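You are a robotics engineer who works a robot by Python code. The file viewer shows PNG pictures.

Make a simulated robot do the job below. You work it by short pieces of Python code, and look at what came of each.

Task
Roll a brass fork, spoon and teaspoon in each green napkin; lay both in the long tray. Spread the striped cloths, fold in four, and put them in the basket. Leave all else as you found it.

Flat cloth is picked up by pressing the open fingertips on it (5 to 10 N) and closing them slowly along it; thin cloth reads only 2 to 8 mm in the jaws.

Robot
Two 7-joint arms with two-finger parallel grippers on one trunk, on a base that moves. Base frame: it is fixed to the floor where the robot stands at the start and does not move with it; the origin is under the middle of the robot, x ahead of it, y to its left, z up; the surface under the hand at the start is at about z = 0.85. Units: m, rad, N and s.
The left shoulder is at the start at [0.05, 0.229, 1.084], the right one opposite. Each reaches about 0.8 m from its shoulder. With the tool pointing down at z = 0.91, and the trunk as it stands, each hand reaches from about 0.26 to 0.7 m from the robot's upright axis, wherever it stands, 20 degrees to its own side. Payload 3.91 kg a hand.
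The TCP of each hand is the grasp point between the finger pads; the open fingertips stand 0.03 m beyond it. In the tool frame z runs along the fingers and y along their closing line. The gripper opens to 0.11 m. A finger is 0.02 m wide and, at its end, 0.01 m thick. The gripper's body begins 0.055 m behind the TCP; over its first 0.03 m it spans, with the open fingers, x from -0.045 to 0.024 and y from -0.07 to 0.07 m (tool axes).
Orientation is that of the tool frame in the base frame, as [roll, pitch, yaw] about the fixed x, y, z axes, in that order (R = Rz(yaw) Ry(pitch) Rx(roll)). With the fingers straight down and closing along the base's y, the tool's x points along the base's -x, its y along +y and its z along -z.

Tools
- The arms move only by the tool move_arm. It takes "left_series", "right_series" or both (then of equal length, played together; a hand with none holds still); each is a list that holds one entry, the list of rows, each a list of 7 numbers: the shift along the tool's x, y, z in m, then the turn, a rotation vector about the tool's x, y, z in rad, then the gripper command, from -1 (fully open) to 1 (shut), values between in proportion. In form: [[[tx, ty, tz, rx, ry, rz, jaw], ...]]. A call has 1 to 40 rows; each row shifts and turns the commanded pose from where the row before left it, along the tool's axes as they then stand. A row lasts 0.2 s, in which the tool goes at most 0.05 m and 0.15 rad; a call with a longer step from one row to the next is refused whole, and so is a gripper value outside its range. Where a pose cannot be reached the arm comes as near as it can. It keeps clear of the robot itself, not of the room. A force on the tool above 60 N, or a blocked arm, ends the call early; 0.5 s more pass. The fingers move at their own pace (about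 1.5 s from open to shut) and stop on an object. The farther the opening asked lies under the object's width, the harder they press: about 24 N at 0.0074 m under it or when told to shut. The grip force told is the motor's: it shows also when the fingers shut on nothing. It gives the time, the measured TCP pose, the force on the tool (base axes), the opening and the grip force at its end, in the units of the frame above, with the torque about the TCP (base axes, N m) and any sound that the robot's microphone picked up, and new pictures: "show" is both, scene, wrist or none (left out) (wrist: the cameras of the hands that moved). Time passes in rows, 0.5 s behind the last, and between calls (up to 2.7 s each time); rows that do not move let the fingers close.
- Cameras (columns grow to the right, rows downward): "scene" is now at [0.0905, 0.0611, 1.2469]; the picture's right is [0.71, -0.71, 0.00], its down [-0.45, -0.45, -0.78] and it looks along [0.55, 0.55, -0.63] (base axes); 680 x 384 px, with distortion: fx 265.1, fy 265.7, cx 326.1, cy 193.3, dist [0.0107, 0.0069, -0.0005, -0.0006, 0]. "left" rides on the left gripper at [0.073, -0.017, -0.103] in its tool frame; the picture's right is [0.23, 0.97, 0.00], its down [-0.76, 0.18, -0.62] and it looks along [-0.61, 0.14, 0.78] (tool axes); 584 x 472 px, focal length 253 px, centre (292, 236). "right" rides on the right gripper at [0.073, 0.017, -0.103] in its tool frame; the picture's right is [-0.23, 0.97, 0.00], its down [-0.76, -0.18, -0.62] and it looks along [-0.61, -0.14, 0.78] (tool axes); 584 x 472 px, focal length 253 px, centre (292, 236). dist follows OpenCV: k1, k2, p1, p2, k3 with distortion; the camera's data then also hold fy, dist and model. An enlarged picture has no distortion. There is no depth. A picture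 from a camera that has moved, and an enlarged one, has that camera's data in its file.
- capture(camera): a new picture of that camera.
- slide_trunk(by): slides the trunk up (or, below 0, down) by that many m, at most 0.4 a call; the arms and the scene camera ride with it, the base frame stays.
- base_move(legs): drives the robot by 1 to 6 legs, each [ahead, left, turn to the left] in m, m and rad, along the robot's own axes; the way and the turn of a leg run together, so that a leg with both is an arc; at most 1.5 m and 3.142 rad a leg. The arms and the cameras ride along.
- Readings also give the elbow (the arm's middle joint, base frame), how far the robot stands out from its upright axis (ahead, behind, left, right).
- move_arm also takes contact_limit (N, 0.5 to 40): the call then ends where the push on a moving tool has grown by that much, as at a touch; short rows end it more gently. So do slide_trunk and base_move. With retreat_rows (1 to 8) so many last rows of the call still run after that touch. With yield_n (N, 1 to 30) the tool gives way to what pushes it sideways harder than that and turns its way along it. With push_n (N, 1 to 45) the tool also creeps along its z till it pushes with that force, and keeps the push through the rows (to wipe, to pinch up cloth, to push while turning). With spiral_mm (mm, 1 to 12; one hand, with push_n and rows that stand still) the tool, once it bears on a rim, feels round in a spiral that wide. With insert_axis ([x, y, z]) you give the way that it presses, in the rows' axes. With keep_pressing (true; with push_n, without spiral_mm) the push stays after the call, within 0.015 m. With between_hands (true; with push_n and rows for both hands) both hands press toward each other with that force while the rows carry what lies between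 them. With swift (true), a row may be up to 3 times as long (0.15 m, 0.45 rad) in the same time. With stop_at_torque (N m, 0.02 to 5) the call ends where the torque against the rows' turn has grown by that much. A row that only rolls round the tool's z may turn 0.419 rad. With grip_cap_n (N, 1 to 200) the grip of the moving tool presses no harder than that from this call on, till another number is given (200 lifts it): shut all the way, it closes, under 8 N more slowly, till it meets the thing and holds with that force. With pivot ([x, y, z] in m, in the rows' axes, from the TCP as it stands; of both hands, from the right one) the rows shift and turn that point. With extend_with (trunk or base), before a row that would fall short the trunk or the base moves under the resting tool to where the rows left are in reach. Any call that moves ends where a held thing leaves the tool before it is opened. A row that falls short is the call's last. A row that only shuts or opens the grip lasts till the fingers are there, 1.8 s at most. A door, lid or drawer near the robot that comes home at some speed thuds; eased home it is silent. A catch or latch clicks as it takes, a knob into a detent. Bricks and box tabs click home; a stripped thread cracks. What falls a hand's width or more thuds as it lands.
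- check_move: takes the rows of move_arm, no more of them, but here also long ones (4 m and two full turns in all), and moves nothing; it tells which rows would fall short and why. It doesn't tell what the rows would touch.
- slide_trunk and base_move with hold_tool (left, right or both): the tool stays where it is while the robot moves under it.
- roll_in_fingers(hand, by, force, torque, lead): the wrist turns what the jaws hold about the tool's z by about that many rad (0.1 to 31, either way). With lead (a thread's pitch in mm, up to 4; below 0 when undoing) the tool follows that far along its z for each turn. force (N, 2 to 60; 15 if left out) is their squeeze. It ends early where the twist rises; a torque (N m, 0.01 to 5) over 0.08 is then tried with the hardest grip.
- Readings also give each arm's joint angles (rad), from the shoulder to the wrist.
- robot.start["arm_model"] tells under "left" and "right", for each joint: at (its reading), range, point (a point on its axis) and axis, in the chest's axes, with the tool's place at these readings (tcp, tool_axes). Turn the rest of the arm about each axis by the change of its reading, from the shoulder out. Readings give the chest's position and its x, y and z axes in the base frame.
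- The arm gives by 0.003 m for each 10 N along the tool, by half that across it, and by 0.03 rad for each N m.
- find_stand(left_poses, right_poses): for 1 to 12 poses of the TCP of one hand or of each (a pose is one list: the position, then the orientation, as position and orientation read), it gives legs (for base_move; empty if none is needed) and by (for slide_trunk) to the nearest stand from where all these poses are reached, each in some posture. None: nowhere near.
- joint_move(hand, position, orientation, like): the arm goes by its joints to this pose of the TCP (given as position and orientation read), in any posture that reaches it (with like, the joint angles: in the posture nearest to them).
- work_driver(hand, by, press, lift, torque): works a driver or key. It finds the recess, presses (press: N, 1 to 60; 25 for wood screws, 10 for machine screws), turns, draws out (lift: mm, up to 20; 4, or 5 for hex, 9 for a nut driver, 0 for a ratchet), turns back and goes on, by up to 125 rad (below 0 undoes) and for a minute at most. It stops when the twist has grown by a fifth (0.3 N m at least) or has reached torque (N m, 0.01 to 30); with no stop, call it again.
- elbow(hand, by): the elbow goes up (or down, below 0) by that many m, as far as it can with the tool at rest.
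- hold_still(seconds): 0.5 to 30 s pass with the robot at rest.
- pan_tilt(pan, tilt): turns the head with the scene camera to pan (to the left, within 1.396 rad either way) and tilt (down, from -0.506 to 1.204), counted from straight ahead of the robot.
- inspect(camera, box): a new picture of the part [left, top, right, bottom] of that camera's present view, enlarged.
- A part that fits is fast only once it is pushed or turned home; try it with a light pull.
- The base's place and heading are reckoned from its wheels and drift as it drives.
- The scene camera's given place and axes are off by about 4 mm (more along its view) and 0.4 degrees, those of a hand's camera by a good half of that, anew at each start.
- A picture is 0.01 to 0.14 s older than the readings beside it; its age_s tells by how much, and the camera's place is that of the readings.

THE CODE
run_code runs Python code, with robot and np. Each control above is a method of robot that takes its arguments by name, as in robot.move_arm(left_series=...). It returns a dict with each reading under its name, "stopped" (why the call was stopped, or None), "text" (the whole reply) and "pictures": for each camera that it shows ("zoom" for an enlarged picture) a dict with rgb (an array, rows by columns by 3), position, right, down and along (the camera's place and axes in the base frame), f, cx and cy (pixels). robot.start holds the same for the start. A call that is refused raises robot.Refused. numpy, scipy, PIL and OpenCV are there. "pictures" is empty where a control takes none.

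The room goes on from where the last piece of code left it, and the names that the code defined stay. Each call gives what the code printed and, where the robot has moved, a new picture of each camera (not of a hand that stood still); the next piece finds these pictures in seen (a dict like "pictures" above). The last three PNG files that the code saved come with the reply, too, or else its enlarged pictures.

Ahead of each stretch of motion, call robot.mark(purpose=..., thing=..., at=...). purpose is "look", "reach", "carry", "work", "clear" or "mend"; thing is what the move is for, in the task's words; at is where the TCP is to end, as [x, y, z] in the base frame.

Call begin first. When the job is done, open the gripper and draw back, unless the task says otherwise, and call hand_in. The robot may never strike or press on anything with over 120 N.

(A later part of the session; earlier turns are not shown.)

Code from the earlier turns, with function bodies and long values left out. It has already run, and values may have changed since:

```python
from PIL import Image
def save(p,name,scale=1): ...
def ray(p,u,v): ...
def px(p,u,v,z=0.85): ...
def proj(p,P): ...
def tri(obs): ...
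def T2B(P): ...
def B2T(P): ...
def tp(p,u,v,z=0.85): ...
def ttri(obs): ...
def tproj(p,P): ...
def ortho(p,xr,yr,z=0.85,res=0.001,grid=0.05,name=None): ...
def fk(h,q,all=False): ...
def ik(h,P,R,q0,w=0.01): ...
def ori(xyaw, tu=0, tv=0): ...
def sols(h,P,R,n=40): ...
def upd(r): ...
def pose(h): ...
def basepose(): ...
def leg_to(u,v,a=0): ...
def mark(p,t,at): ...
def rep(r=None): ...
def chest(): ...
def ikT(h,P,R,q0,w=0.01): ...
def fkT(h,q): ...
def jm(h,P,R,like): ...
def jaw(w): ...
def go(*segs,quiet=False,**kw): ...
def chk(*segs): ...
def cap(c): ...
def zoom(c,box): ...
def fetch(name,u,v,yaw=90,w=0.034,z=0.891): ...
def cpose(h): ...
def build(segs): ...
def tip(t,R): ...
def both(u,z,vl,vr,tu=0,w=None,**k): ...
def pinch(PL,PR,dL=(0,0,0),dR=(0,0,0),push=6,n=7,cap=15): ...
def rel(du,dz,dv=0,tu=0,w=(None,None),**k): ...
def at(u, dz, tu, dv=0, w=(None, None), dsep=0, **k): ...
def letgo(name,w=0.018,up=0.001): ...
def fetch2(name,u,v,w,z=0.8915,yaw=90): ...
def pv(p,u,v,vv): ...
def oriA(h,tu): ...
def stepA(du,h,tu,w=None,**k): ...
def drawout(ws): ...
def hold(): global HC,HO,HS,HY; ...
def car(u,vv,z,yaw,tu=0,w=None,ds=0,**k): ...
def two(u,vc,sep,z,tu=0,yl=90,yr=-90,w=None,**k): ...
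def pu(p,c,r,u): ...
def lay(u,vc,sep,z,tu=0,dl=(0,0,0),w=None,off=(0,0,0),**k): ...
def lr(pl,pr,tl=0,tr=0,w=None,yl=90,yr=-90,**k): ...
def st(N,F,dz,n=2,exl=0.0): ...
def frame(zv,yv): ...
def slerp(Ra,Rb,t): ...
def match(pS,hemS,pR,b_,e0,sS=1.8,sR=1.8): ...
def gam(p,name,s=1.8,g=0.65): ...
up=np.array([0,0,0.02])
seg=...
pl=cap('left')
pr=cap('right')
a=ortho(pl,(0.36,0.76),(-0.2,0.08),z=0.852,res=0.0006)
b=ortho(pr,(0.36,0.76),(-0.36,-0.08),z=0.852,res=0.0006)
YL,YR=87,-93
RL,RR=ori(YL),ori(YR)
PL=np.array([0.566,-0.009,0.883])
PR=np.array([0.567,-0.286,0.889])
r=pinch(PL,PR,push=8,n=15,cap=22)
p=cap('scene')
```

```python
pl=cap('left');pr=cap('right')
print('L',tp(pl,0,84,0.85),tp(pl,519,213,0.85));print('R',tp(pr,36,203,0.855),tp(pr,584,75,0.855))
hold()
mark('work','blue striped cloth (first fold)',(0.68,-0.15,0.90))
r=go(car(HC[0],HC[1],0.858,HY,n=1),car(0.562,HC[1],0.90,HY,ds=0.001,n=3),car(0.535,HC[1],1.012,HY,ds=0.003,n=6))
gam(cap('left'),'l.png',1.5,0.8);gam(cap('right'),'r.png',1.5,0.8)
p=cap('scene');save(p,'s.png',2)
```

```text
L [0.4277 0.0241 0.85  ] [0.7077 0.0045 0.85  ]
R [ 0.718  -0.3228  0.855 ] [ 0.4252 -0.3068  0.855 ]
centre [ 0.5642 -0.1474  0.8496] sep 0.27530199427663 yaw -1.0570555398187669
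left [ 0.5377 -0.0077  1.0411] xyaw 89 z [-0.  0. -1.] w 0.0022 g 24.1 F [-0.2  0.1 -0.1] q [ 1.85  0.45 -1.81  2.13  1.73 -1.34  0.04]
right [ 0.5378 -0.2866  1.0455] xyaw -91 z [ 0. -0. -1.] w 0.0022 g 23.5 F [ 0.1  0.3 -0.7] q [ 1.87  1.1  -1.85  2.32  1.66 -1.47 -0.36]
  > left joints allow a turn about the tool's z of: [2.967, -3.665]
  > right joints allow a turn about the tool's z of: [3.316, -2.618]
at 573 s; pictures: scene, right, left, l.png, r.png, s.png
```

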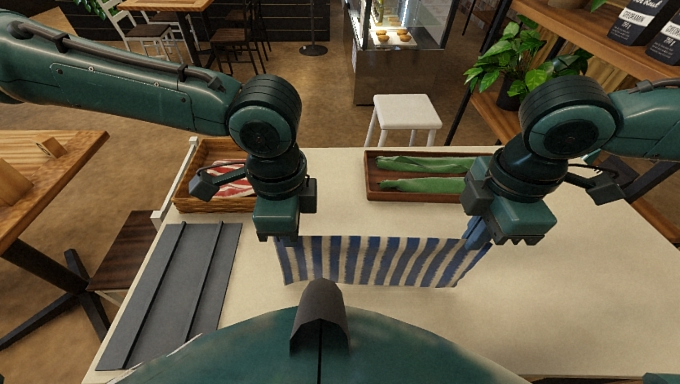

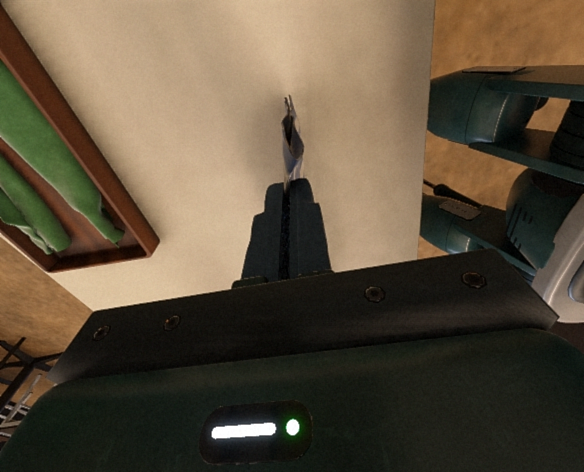

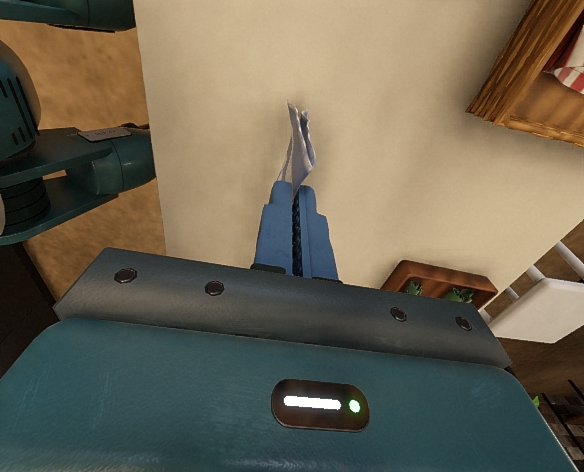

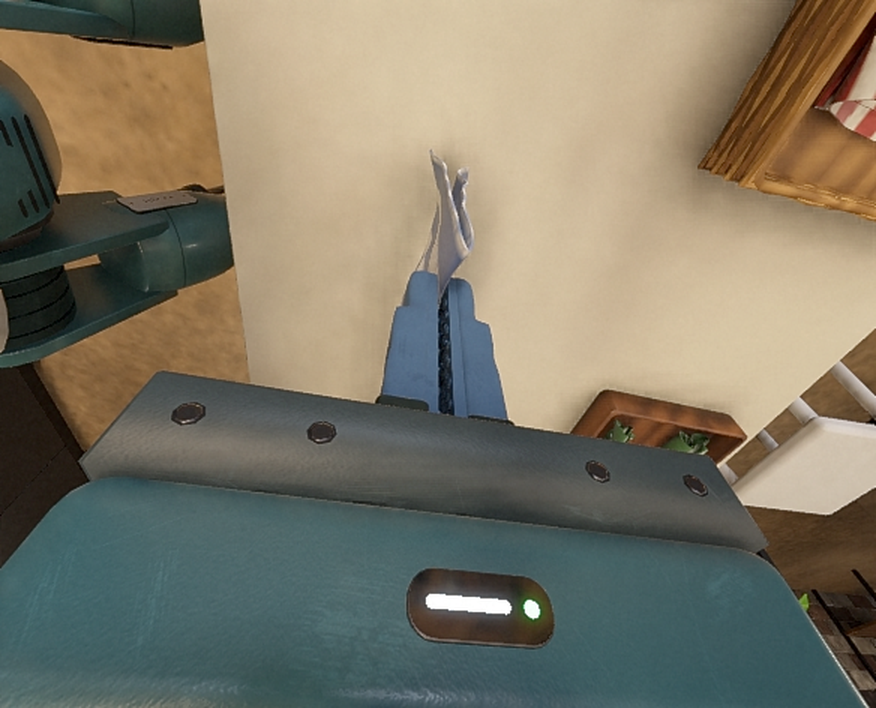

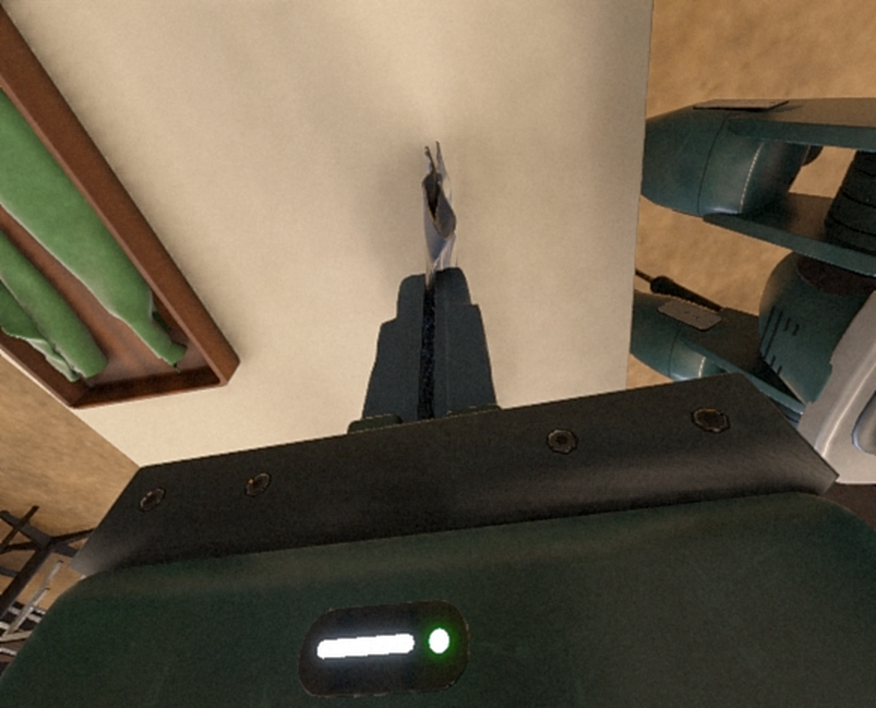

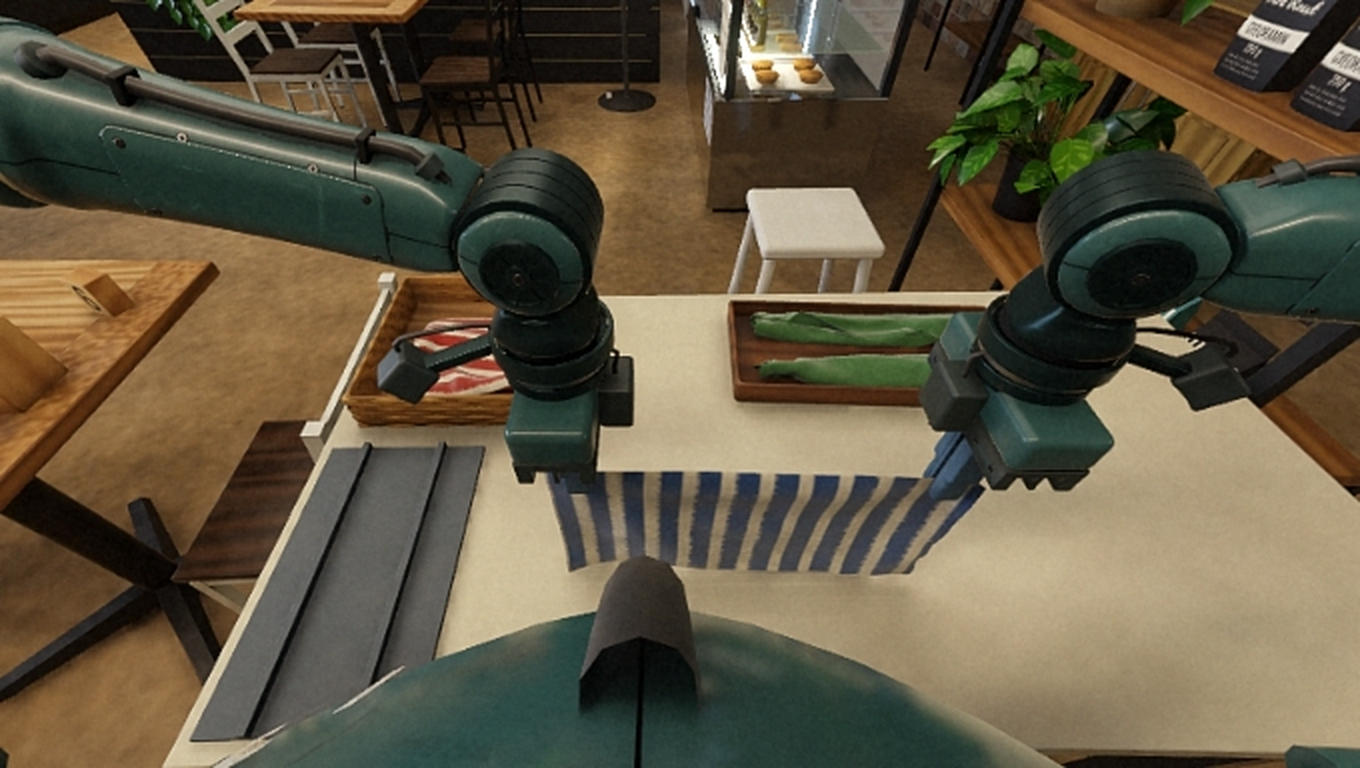

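```python
vc=HC[1]
seg=[car(0.558,vc,1.000,HY,-3,ds=0.003,n=2),car(0.585,vc,0.984,HY,-8,ds=0.003,n=2),car(0.620,vc,0.948,HY,-14,ds=0.003,n=2),
     car(0.660,vc,0.902,HY,-21,ds=0.003,n=3),car(0.690,vc,0.867,HY,-26,ds=0.003,n=3)]
r=chk(*seg)
if 'every row' in r['text']:
    r=go(*seg)
    gam(cap('left'),'l.png',1.5,0.8);gam(cap('right'),'r.png',1.5,0.8)
    z=zoom('scene',[240,170,500,317]);save(z,'z.png',1.5)
```

```text
12 every row is in reach
left [ 0.7061 -0.0089  0.8938] xyaw 89 z [-0.43  0.   -0.9 ] w 0.0022 g 24.0 F [-0.9 -0.1 -0.1] q [ 1.39  0.06 -1.84  0.78  1.94 -1.59 -0.9 ]
right [ 0.7063 -0.2871  0.8973] xyaw -91 z [-0.44  0.01 -0.9 ] w 0.0022 g 24.4 F [0.2 0.5 0.3] q [ 1.44  0.46 -1.9   1.    1.92 -1.58 -1.07]
  > left joints allow a turn about the tool's z of: [2.094, -4.014]
  > right joints allow a turn about the tool's z of: [4.189, -1.92]
at 577 s; pictures: scene, right, left, l.png, r.png, z.png
```

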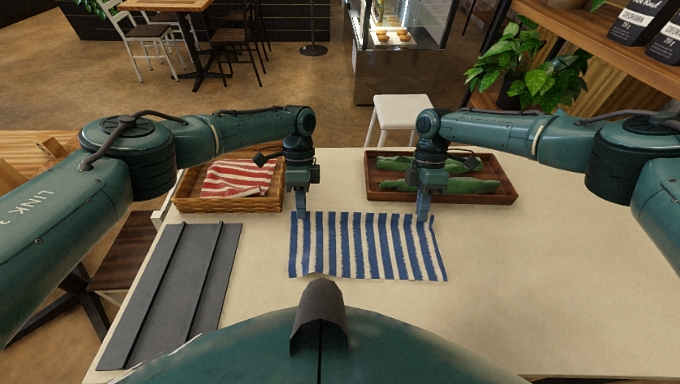

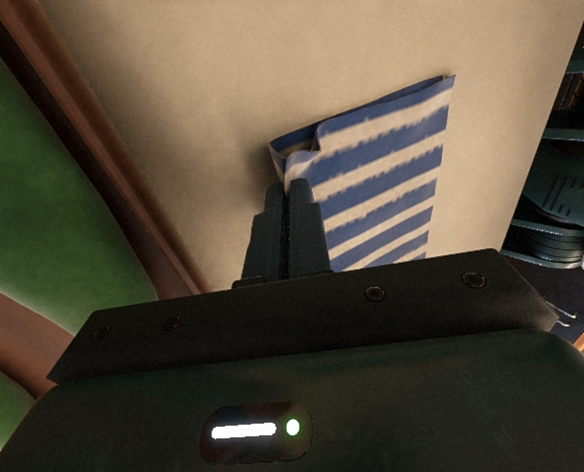

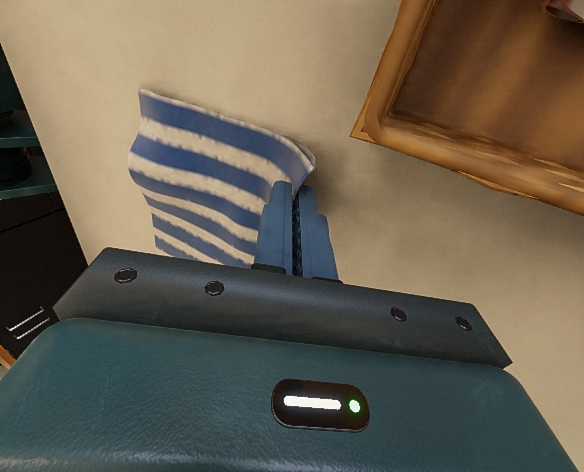

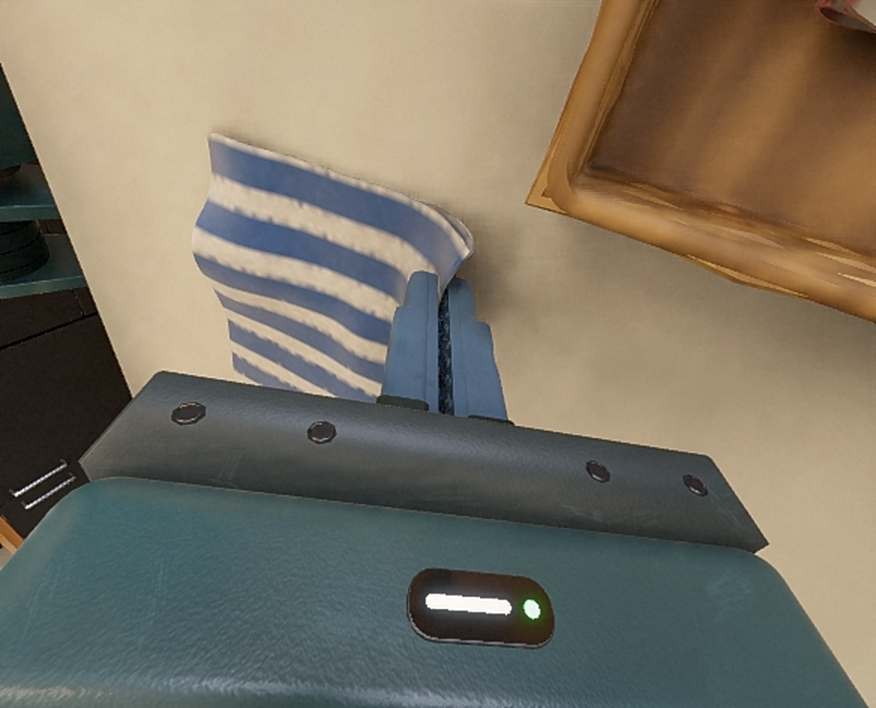

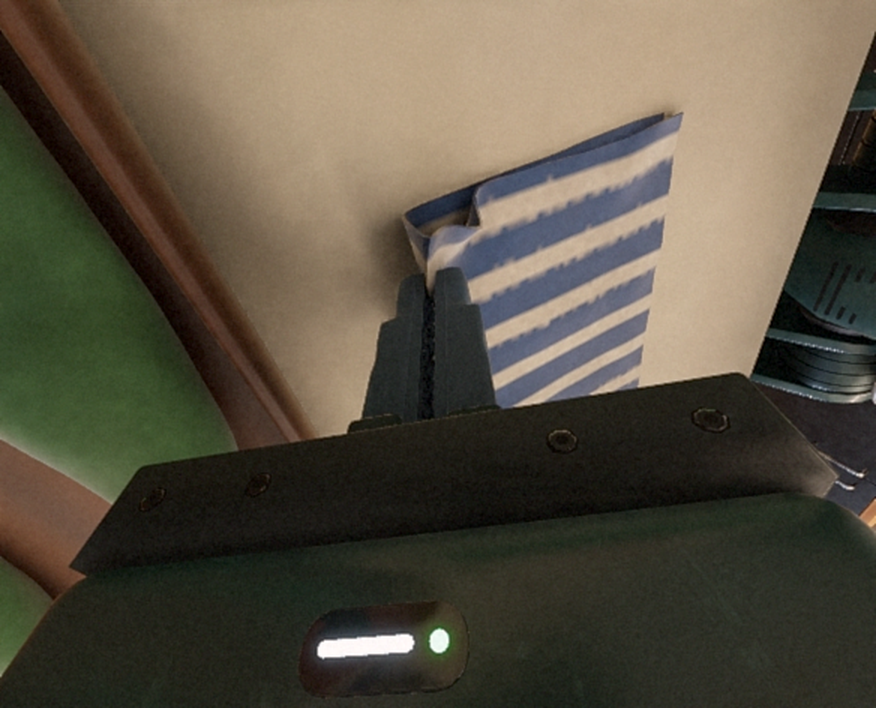

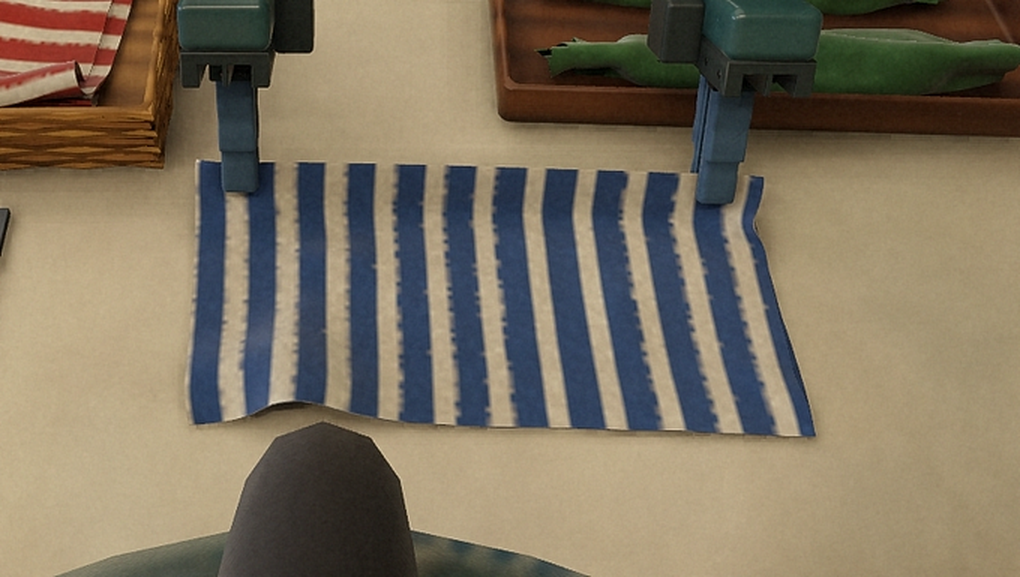

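```python
mark('clear','blue striped cloth (folded once)',(0.70,-0.15,0.95))
go(car(0.692,vc,0.868,HY,-26,w=0.028,ds=0.003,n=2),car(0.708,vc,0.905,HY,-22,w=0.034,ds=0.003,n=2),quiet=True)
mark('reach','blue striped cloth (middle of the strip)',(0.625,-0.147,0.885))
seg=[dict(L=(np.array([0.625,-0.147,0.985]),ori(179),0.064),R=(np.array([0.58,-0.45,1.03]),ori(-90),0.05),n=11)]
r=chk(*seg)
if 'every row' in r['text']:
    r=go(*seg)
    gam(cap('left'),'l.png',1.5,0.8);gam(cap('right'),'r.png',1.5,0.8)
    z=zoom('scene',[240,170,500,317]);save(z,'z.png',1.5)
```

```text
12 every row is in reach
left [ 0.6243 -0.1464  0.9835] xyaw 179 z [ 0.  0. -1.] w 0.0644 g 0.0 F [-0.5 -0.5 -0.3] q [ 1.8  -0.08 -2.    1.44  1.88 -1.17  1.4 ]
right [ 0.5792 -0.4495  1.03  ] xyaw -90 z [ 0. -0. -1.] w 0.0503 g 0.1 F [-0.2  0.2 -0.5] q [ 1.86  1.44 -1.89  2.02  1.59 -1.52 -1.  ]
  > left joints allow a turn about the tool's z of: [4.363, -1.92]
  > right joints allow a turn about the tool's z of: [4.014, -1.92]
at 581 s; pictures: scene, right, left, l.png, r.png, z.png
```

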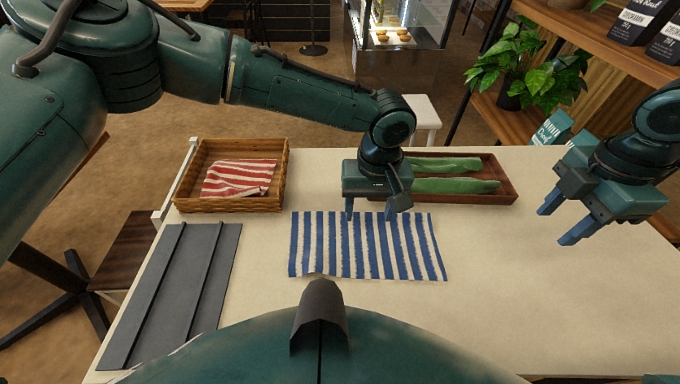

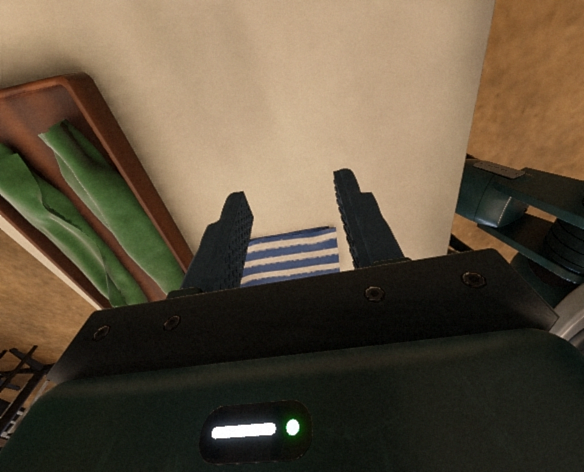

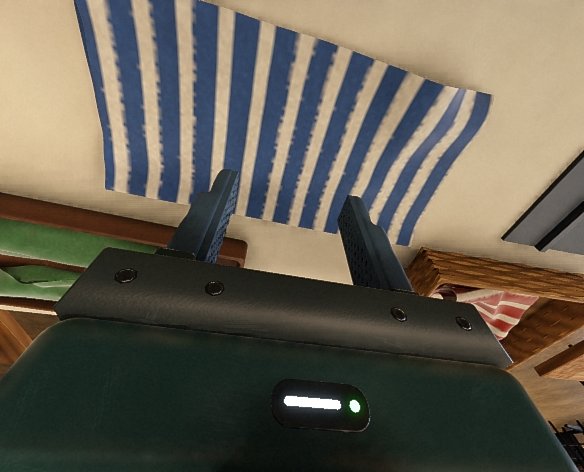

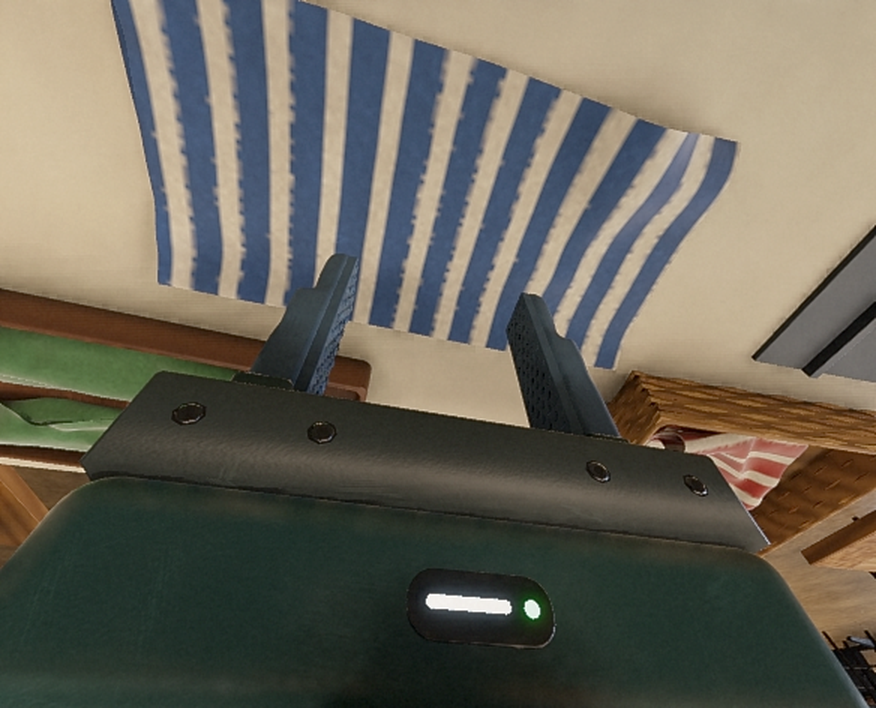

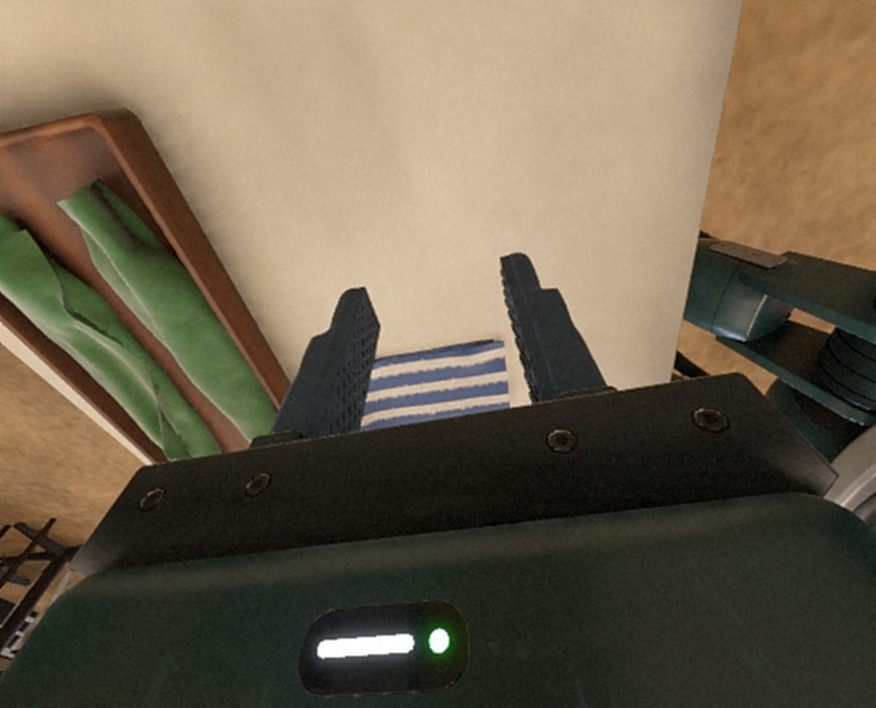

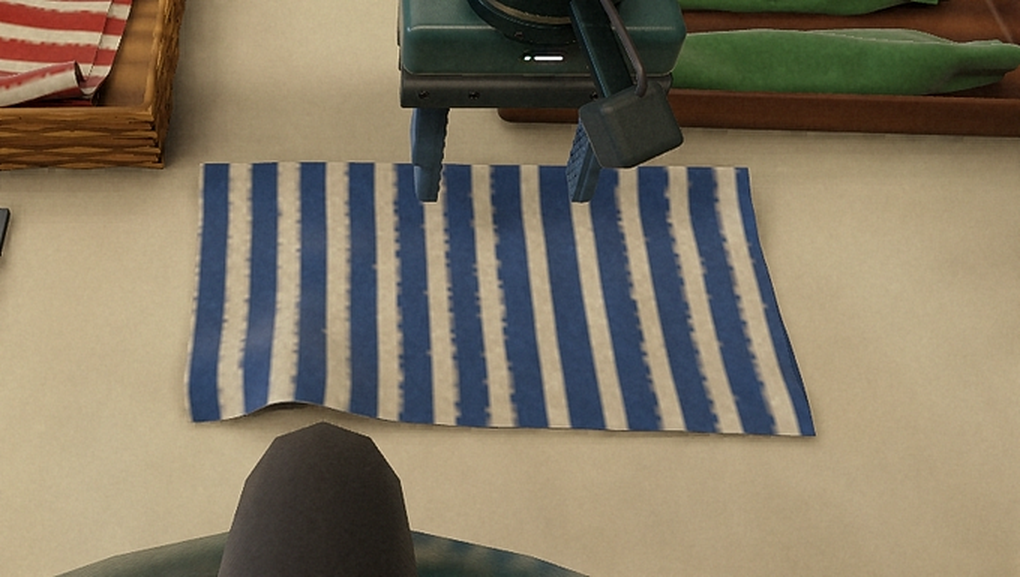

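```python
pl=cap('left');ortho(pl,(0.50,0.76),(-0.36,0.06),z=0.855,res=0.0004,name='o.png')
p=cap('scene');ortho(p,(0.50,0.76),(-0.36,0.06),z=0.855,res=0.0004,name='o2.png')
z=zoom('scene',[280,245,360,290]);gam(z,'z.png',1.5,0.7)
```

```text
at 581 s; pictures: o.png, o2.png, z.png
```

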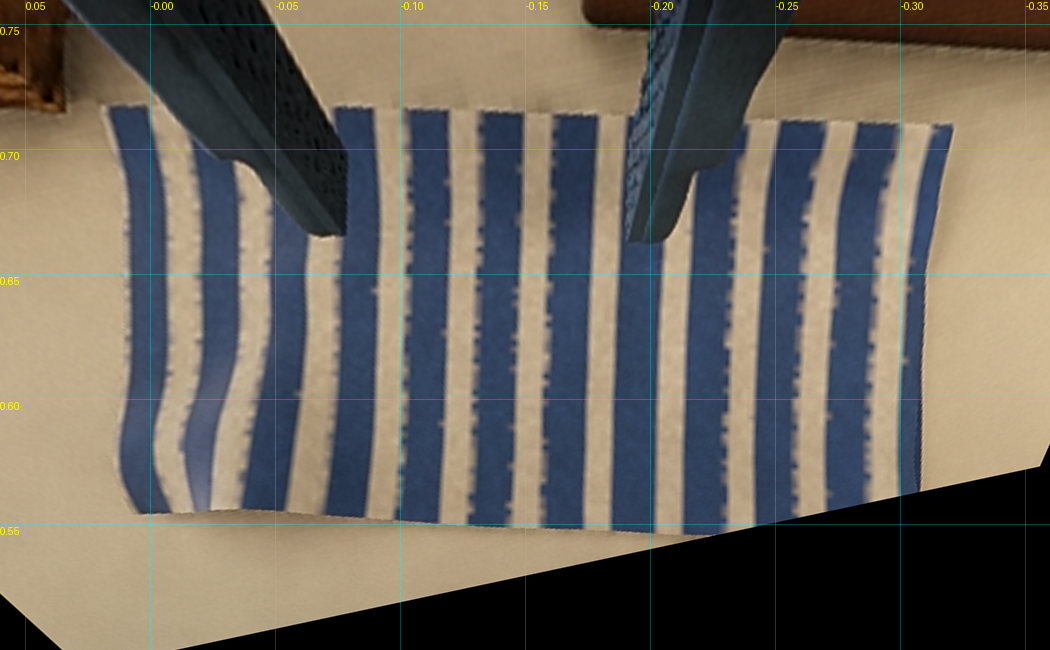

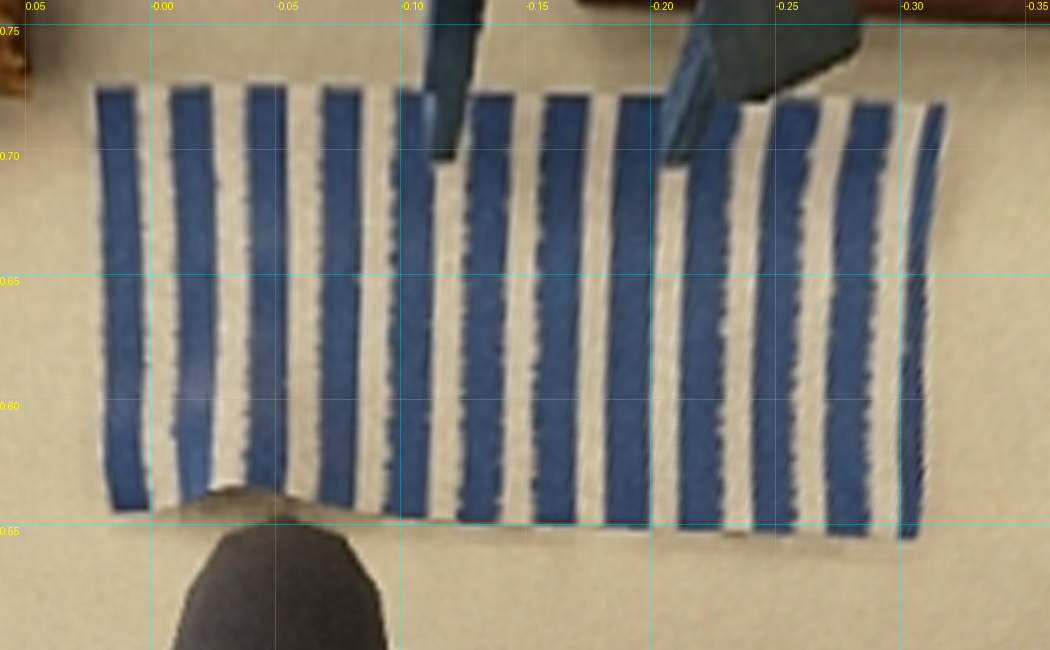

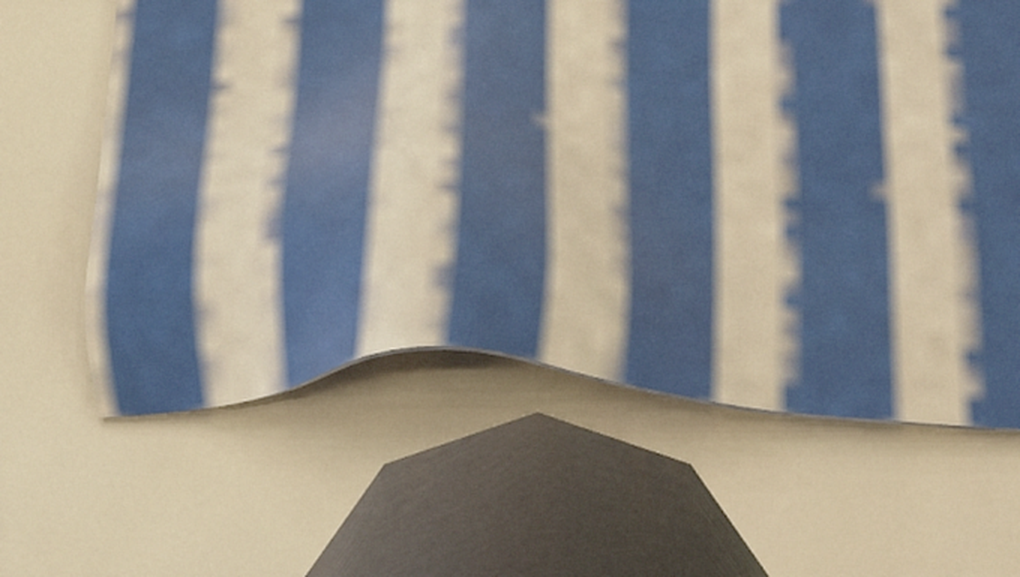

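```python
R2=ori(178);P=np.array([0.629,-0.149,0.885])
go(dict(L=(P+[0,0,0.02],R2,0.064),n=3),quiet=True)
r=pinch(P,None,push=8,n=15,cap=22)
gam(cap('left'),'l.png',1.5,0.8)
z=zoom('scene',[240,170,500,317]);save(z,'z.png',1.5)
```

```text
left [ 0.6288 -0.1498  0.8786] xyaw 178 z [ 0. -0. -1.] w 0.0133 g 14.7 F [-0.4  0.8  6.8] q [ 1.59 -0.15 -2.12  1.3   1.75 -1.04  1.37]
right [ 0.5789 -0.4493  1.0302] xyaw -90 z [ 0. -0. -1.] w 0.0503 g 0.1 F [-0.2 -0.5 -0.5] q [ 1.86  1.43 -1.89  2.02  1.59 -1.52 -1.  ]
  > left joints allow a turn about the tool's z of: [4.363, -1.745]
at 590 s; pictures: scene, left, l.png, z.png
```

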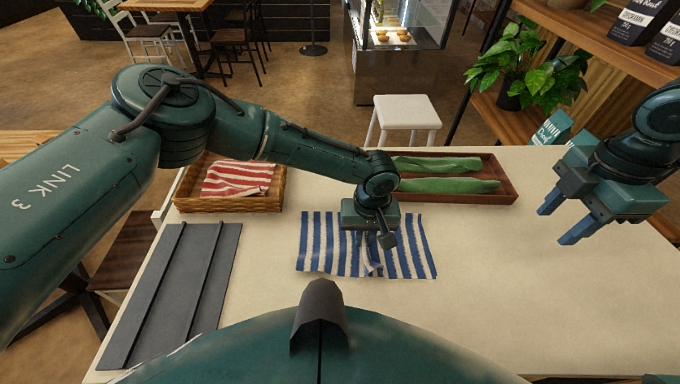

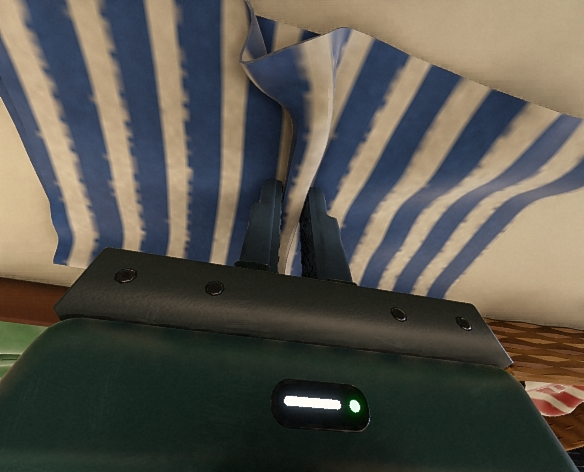

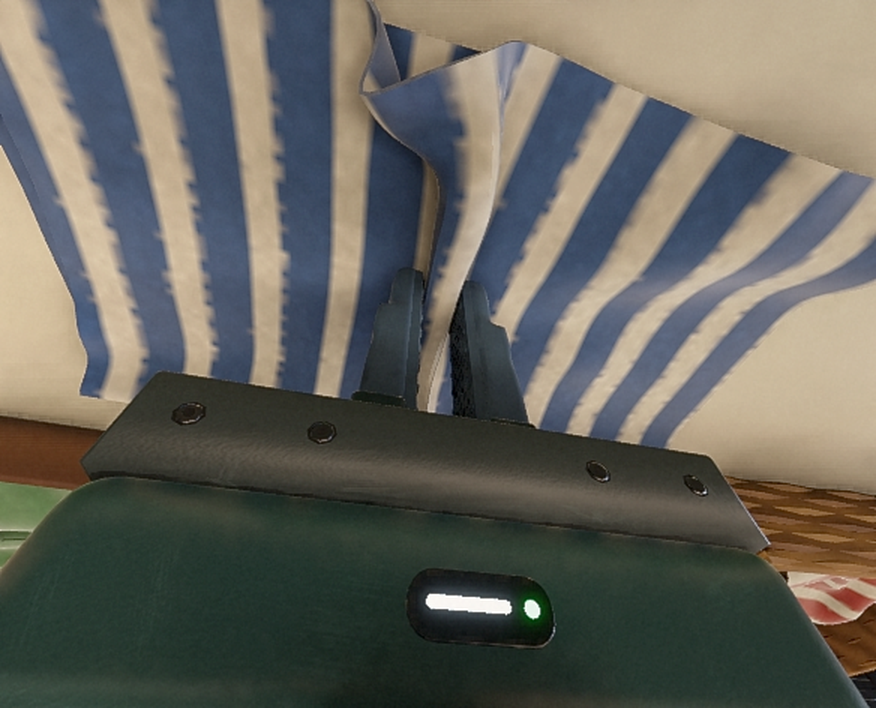

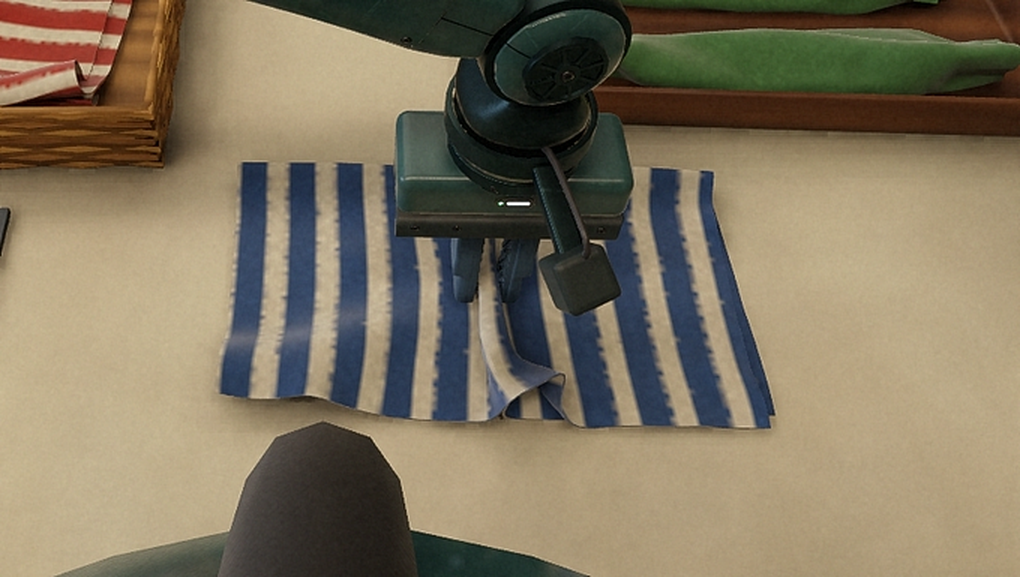

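```python
a,_=cpose('left')
r=go(dict(L=(a+[0,0,0.001],None,0.0),n=2),dict(L=(a+[0,0,0.005],None,0.0),n=3),grip_cap_n=200)
gam(cap('left'),'l.png',1.5,0.8)
z=zoom('scene',[330,230,420,290]);gam(z,'z.png',1.5,0.8)
```

```text
left [ 0.6285 -0.1498  0.8797] xyaw 178 z [ 0. -0. -1.] w 0.0133 g 14.5 F [-0.4 -0.4 -0.1] q [ 1.59 -0.14 -2.12  1.3   1.75 -1.04  1.37]
right [ 0.5793 -0.4494  1.0301] xyaw -90 z [ 0. -0. -1.] w 0.0503 g 0.1 F [-0.1 -0.3 -0.4] q [ 1.86  1.43 -1.88  2.02  1.59 -1.52 -1.  ]
  > left joints allow a turn about the tool's z of: [4.363, -1.745]
at 591 s; pictures: scene, l.png, z.png
```

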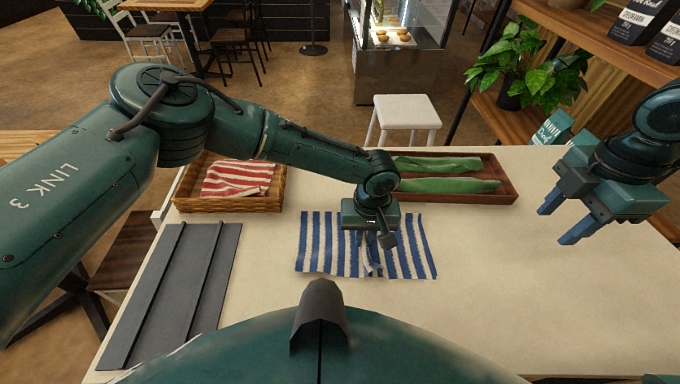

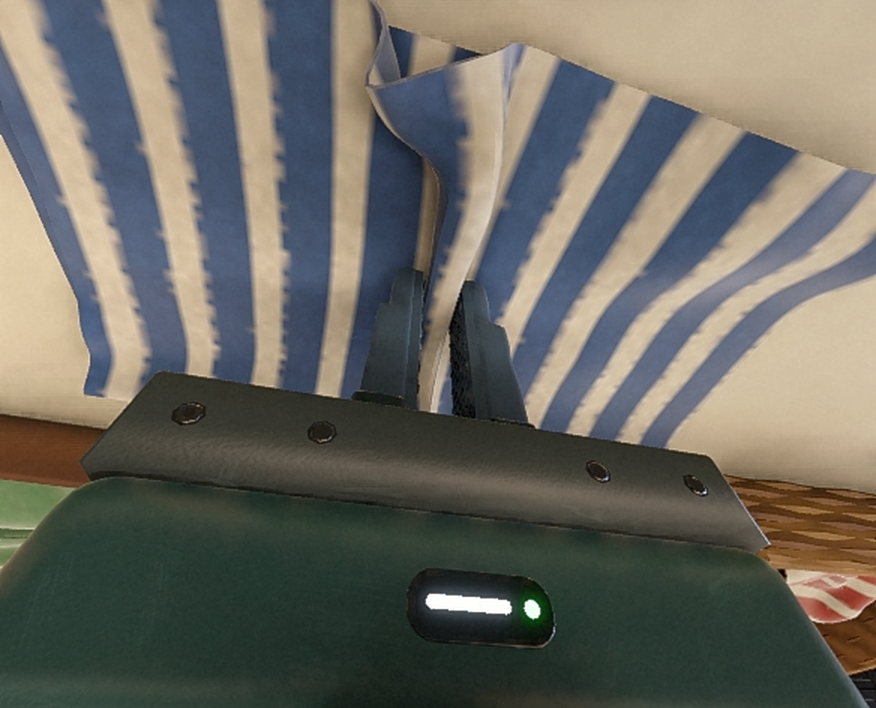

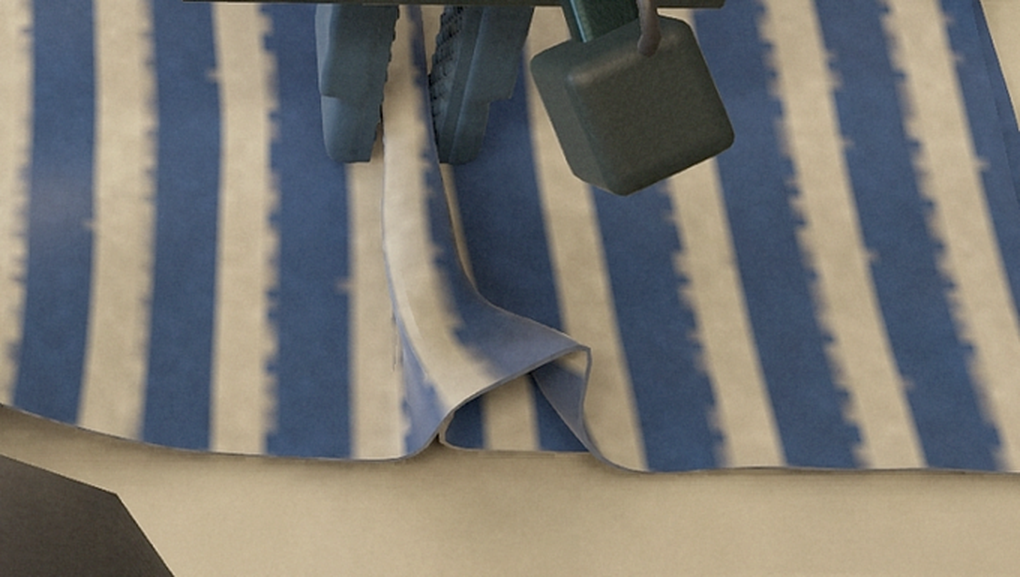

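```python
mark('work','blue striped cloth (second fold)',(0.64,-0.145,1.05))
r=go(dict(L=(np.array([0.629,-0.150,0.900]),None,0.0),n=4),dict(L=(np.array([0.632,-0.148,0.96]),None,0.0),n=4),dict(L=(np.array([0.645,-0.142,1.055]),None,0.0),n=5))
gam(cap('left'),'l.png',1.5,0.8)
z=zoom('scene',[290,150,470,290]);gam(z,'z.png',1.3,0.8)
gam(cap('right'),'r.png',1.5,0.8)
```

```text
left [ 0.6453 -0.1413  1.0559] xyaw 178 z [ 0.01  0.   -1.  ] w 0.0133 g 14.0 F [-0.7  0.1 -0.5] q [ 1.89 -0.03 -1.9   1.39  1.95 -1.32  1.3 ]
right [ 0.5793 -0.4494  1.03  ] xyaw -90 z [ 0. -0. -1.] w 0.0503 g 0.0 F [-0.6 -0.3 -0.2] q [ 1.86  1.43 -1.89  2.02  1.59 -1.52 -1.  ]
  > left joints allow a turn about the tool's z of: [4.363, -2.094]
at 595 s; pictures: scene, left, l.png, z.png, r.png
```

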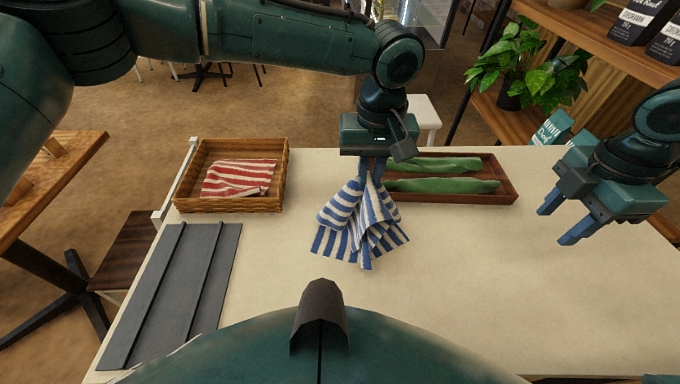

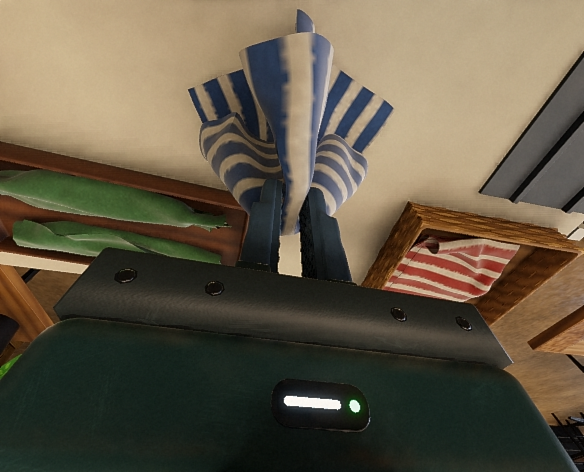

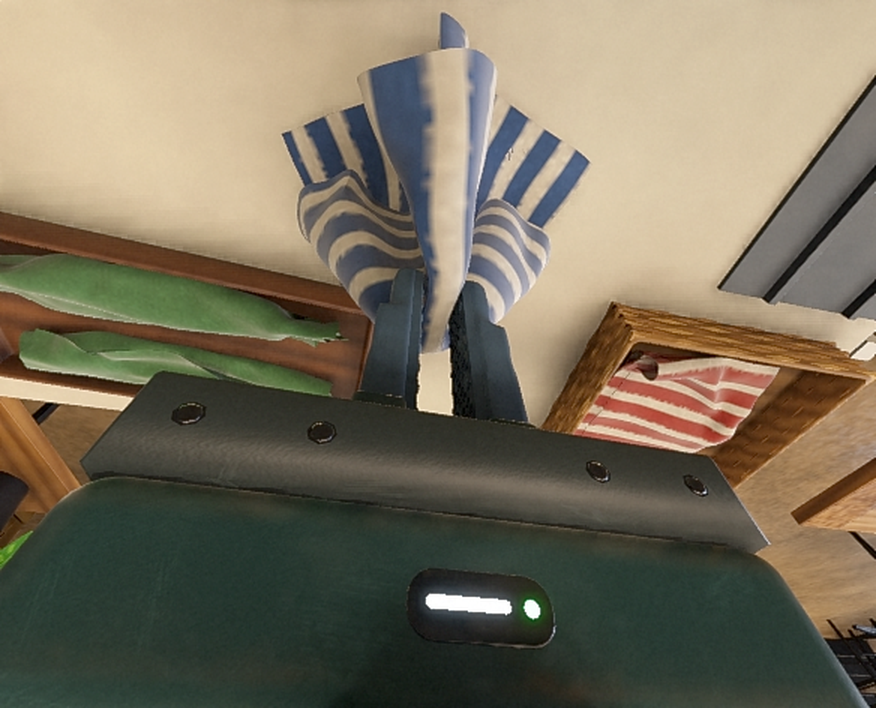

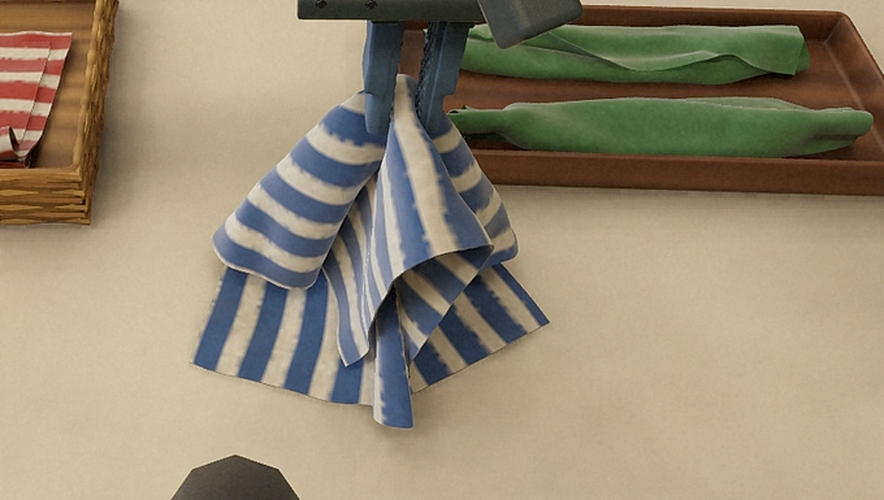

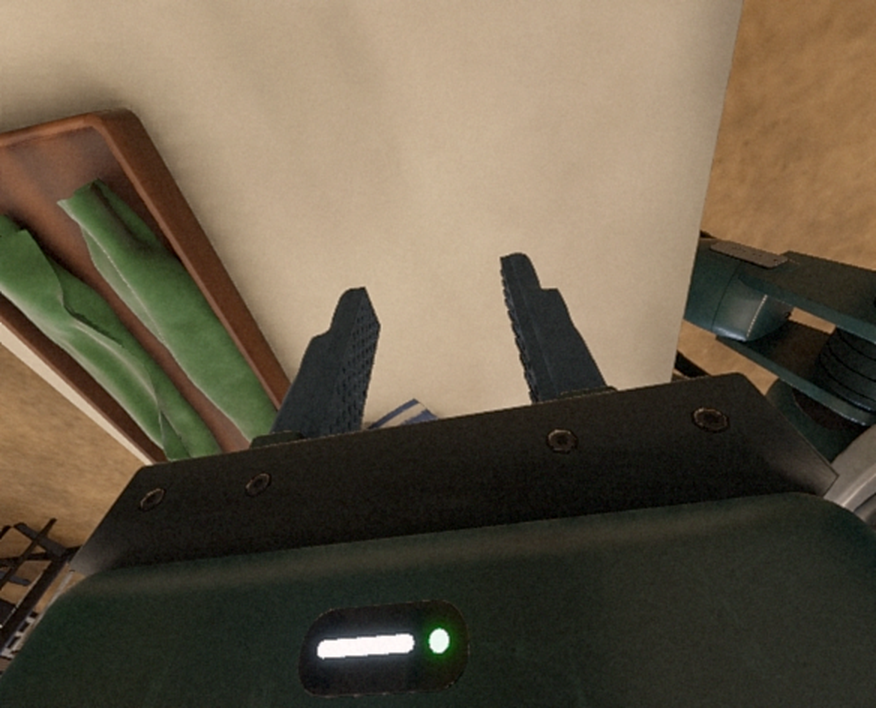

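```python
p=cap('scene');pl=cap('left')
z=zoom('scene',[290,165,440,280]);gam(z,'z.png',1.6,0.75)
z2=zoom('left',[160,0,420,240]);gam(z2,'z2.png',1.6,0.8)
print('scene',tp(p,311,251),tp(p,410,240),tp(p,367,269))
print('left',tp(pl,393,107),tp(pl,188,89),tp(pl,341,70),tp(pl,243,69))
ortho(p,(0.52,0.80),(-0.32,0.04),z=0.851,res=0.0004,name='o.png')
```

```text
scene [ 0.6166 -0.0293  0.85  ] [ 0.6431 -0.2549  0.85  ] [ 0.5731 -0.1487  0.85  ]
left [ 0.613  -0.0333  0.85  ] [ 0.6394 -0.2549  0.85  ] [ 0.5913 -0.1007  0.85  ] [ 0.61   -0.1989  0.85  ]
at 596 s; pictures: z.png, z2.png, o.png
```

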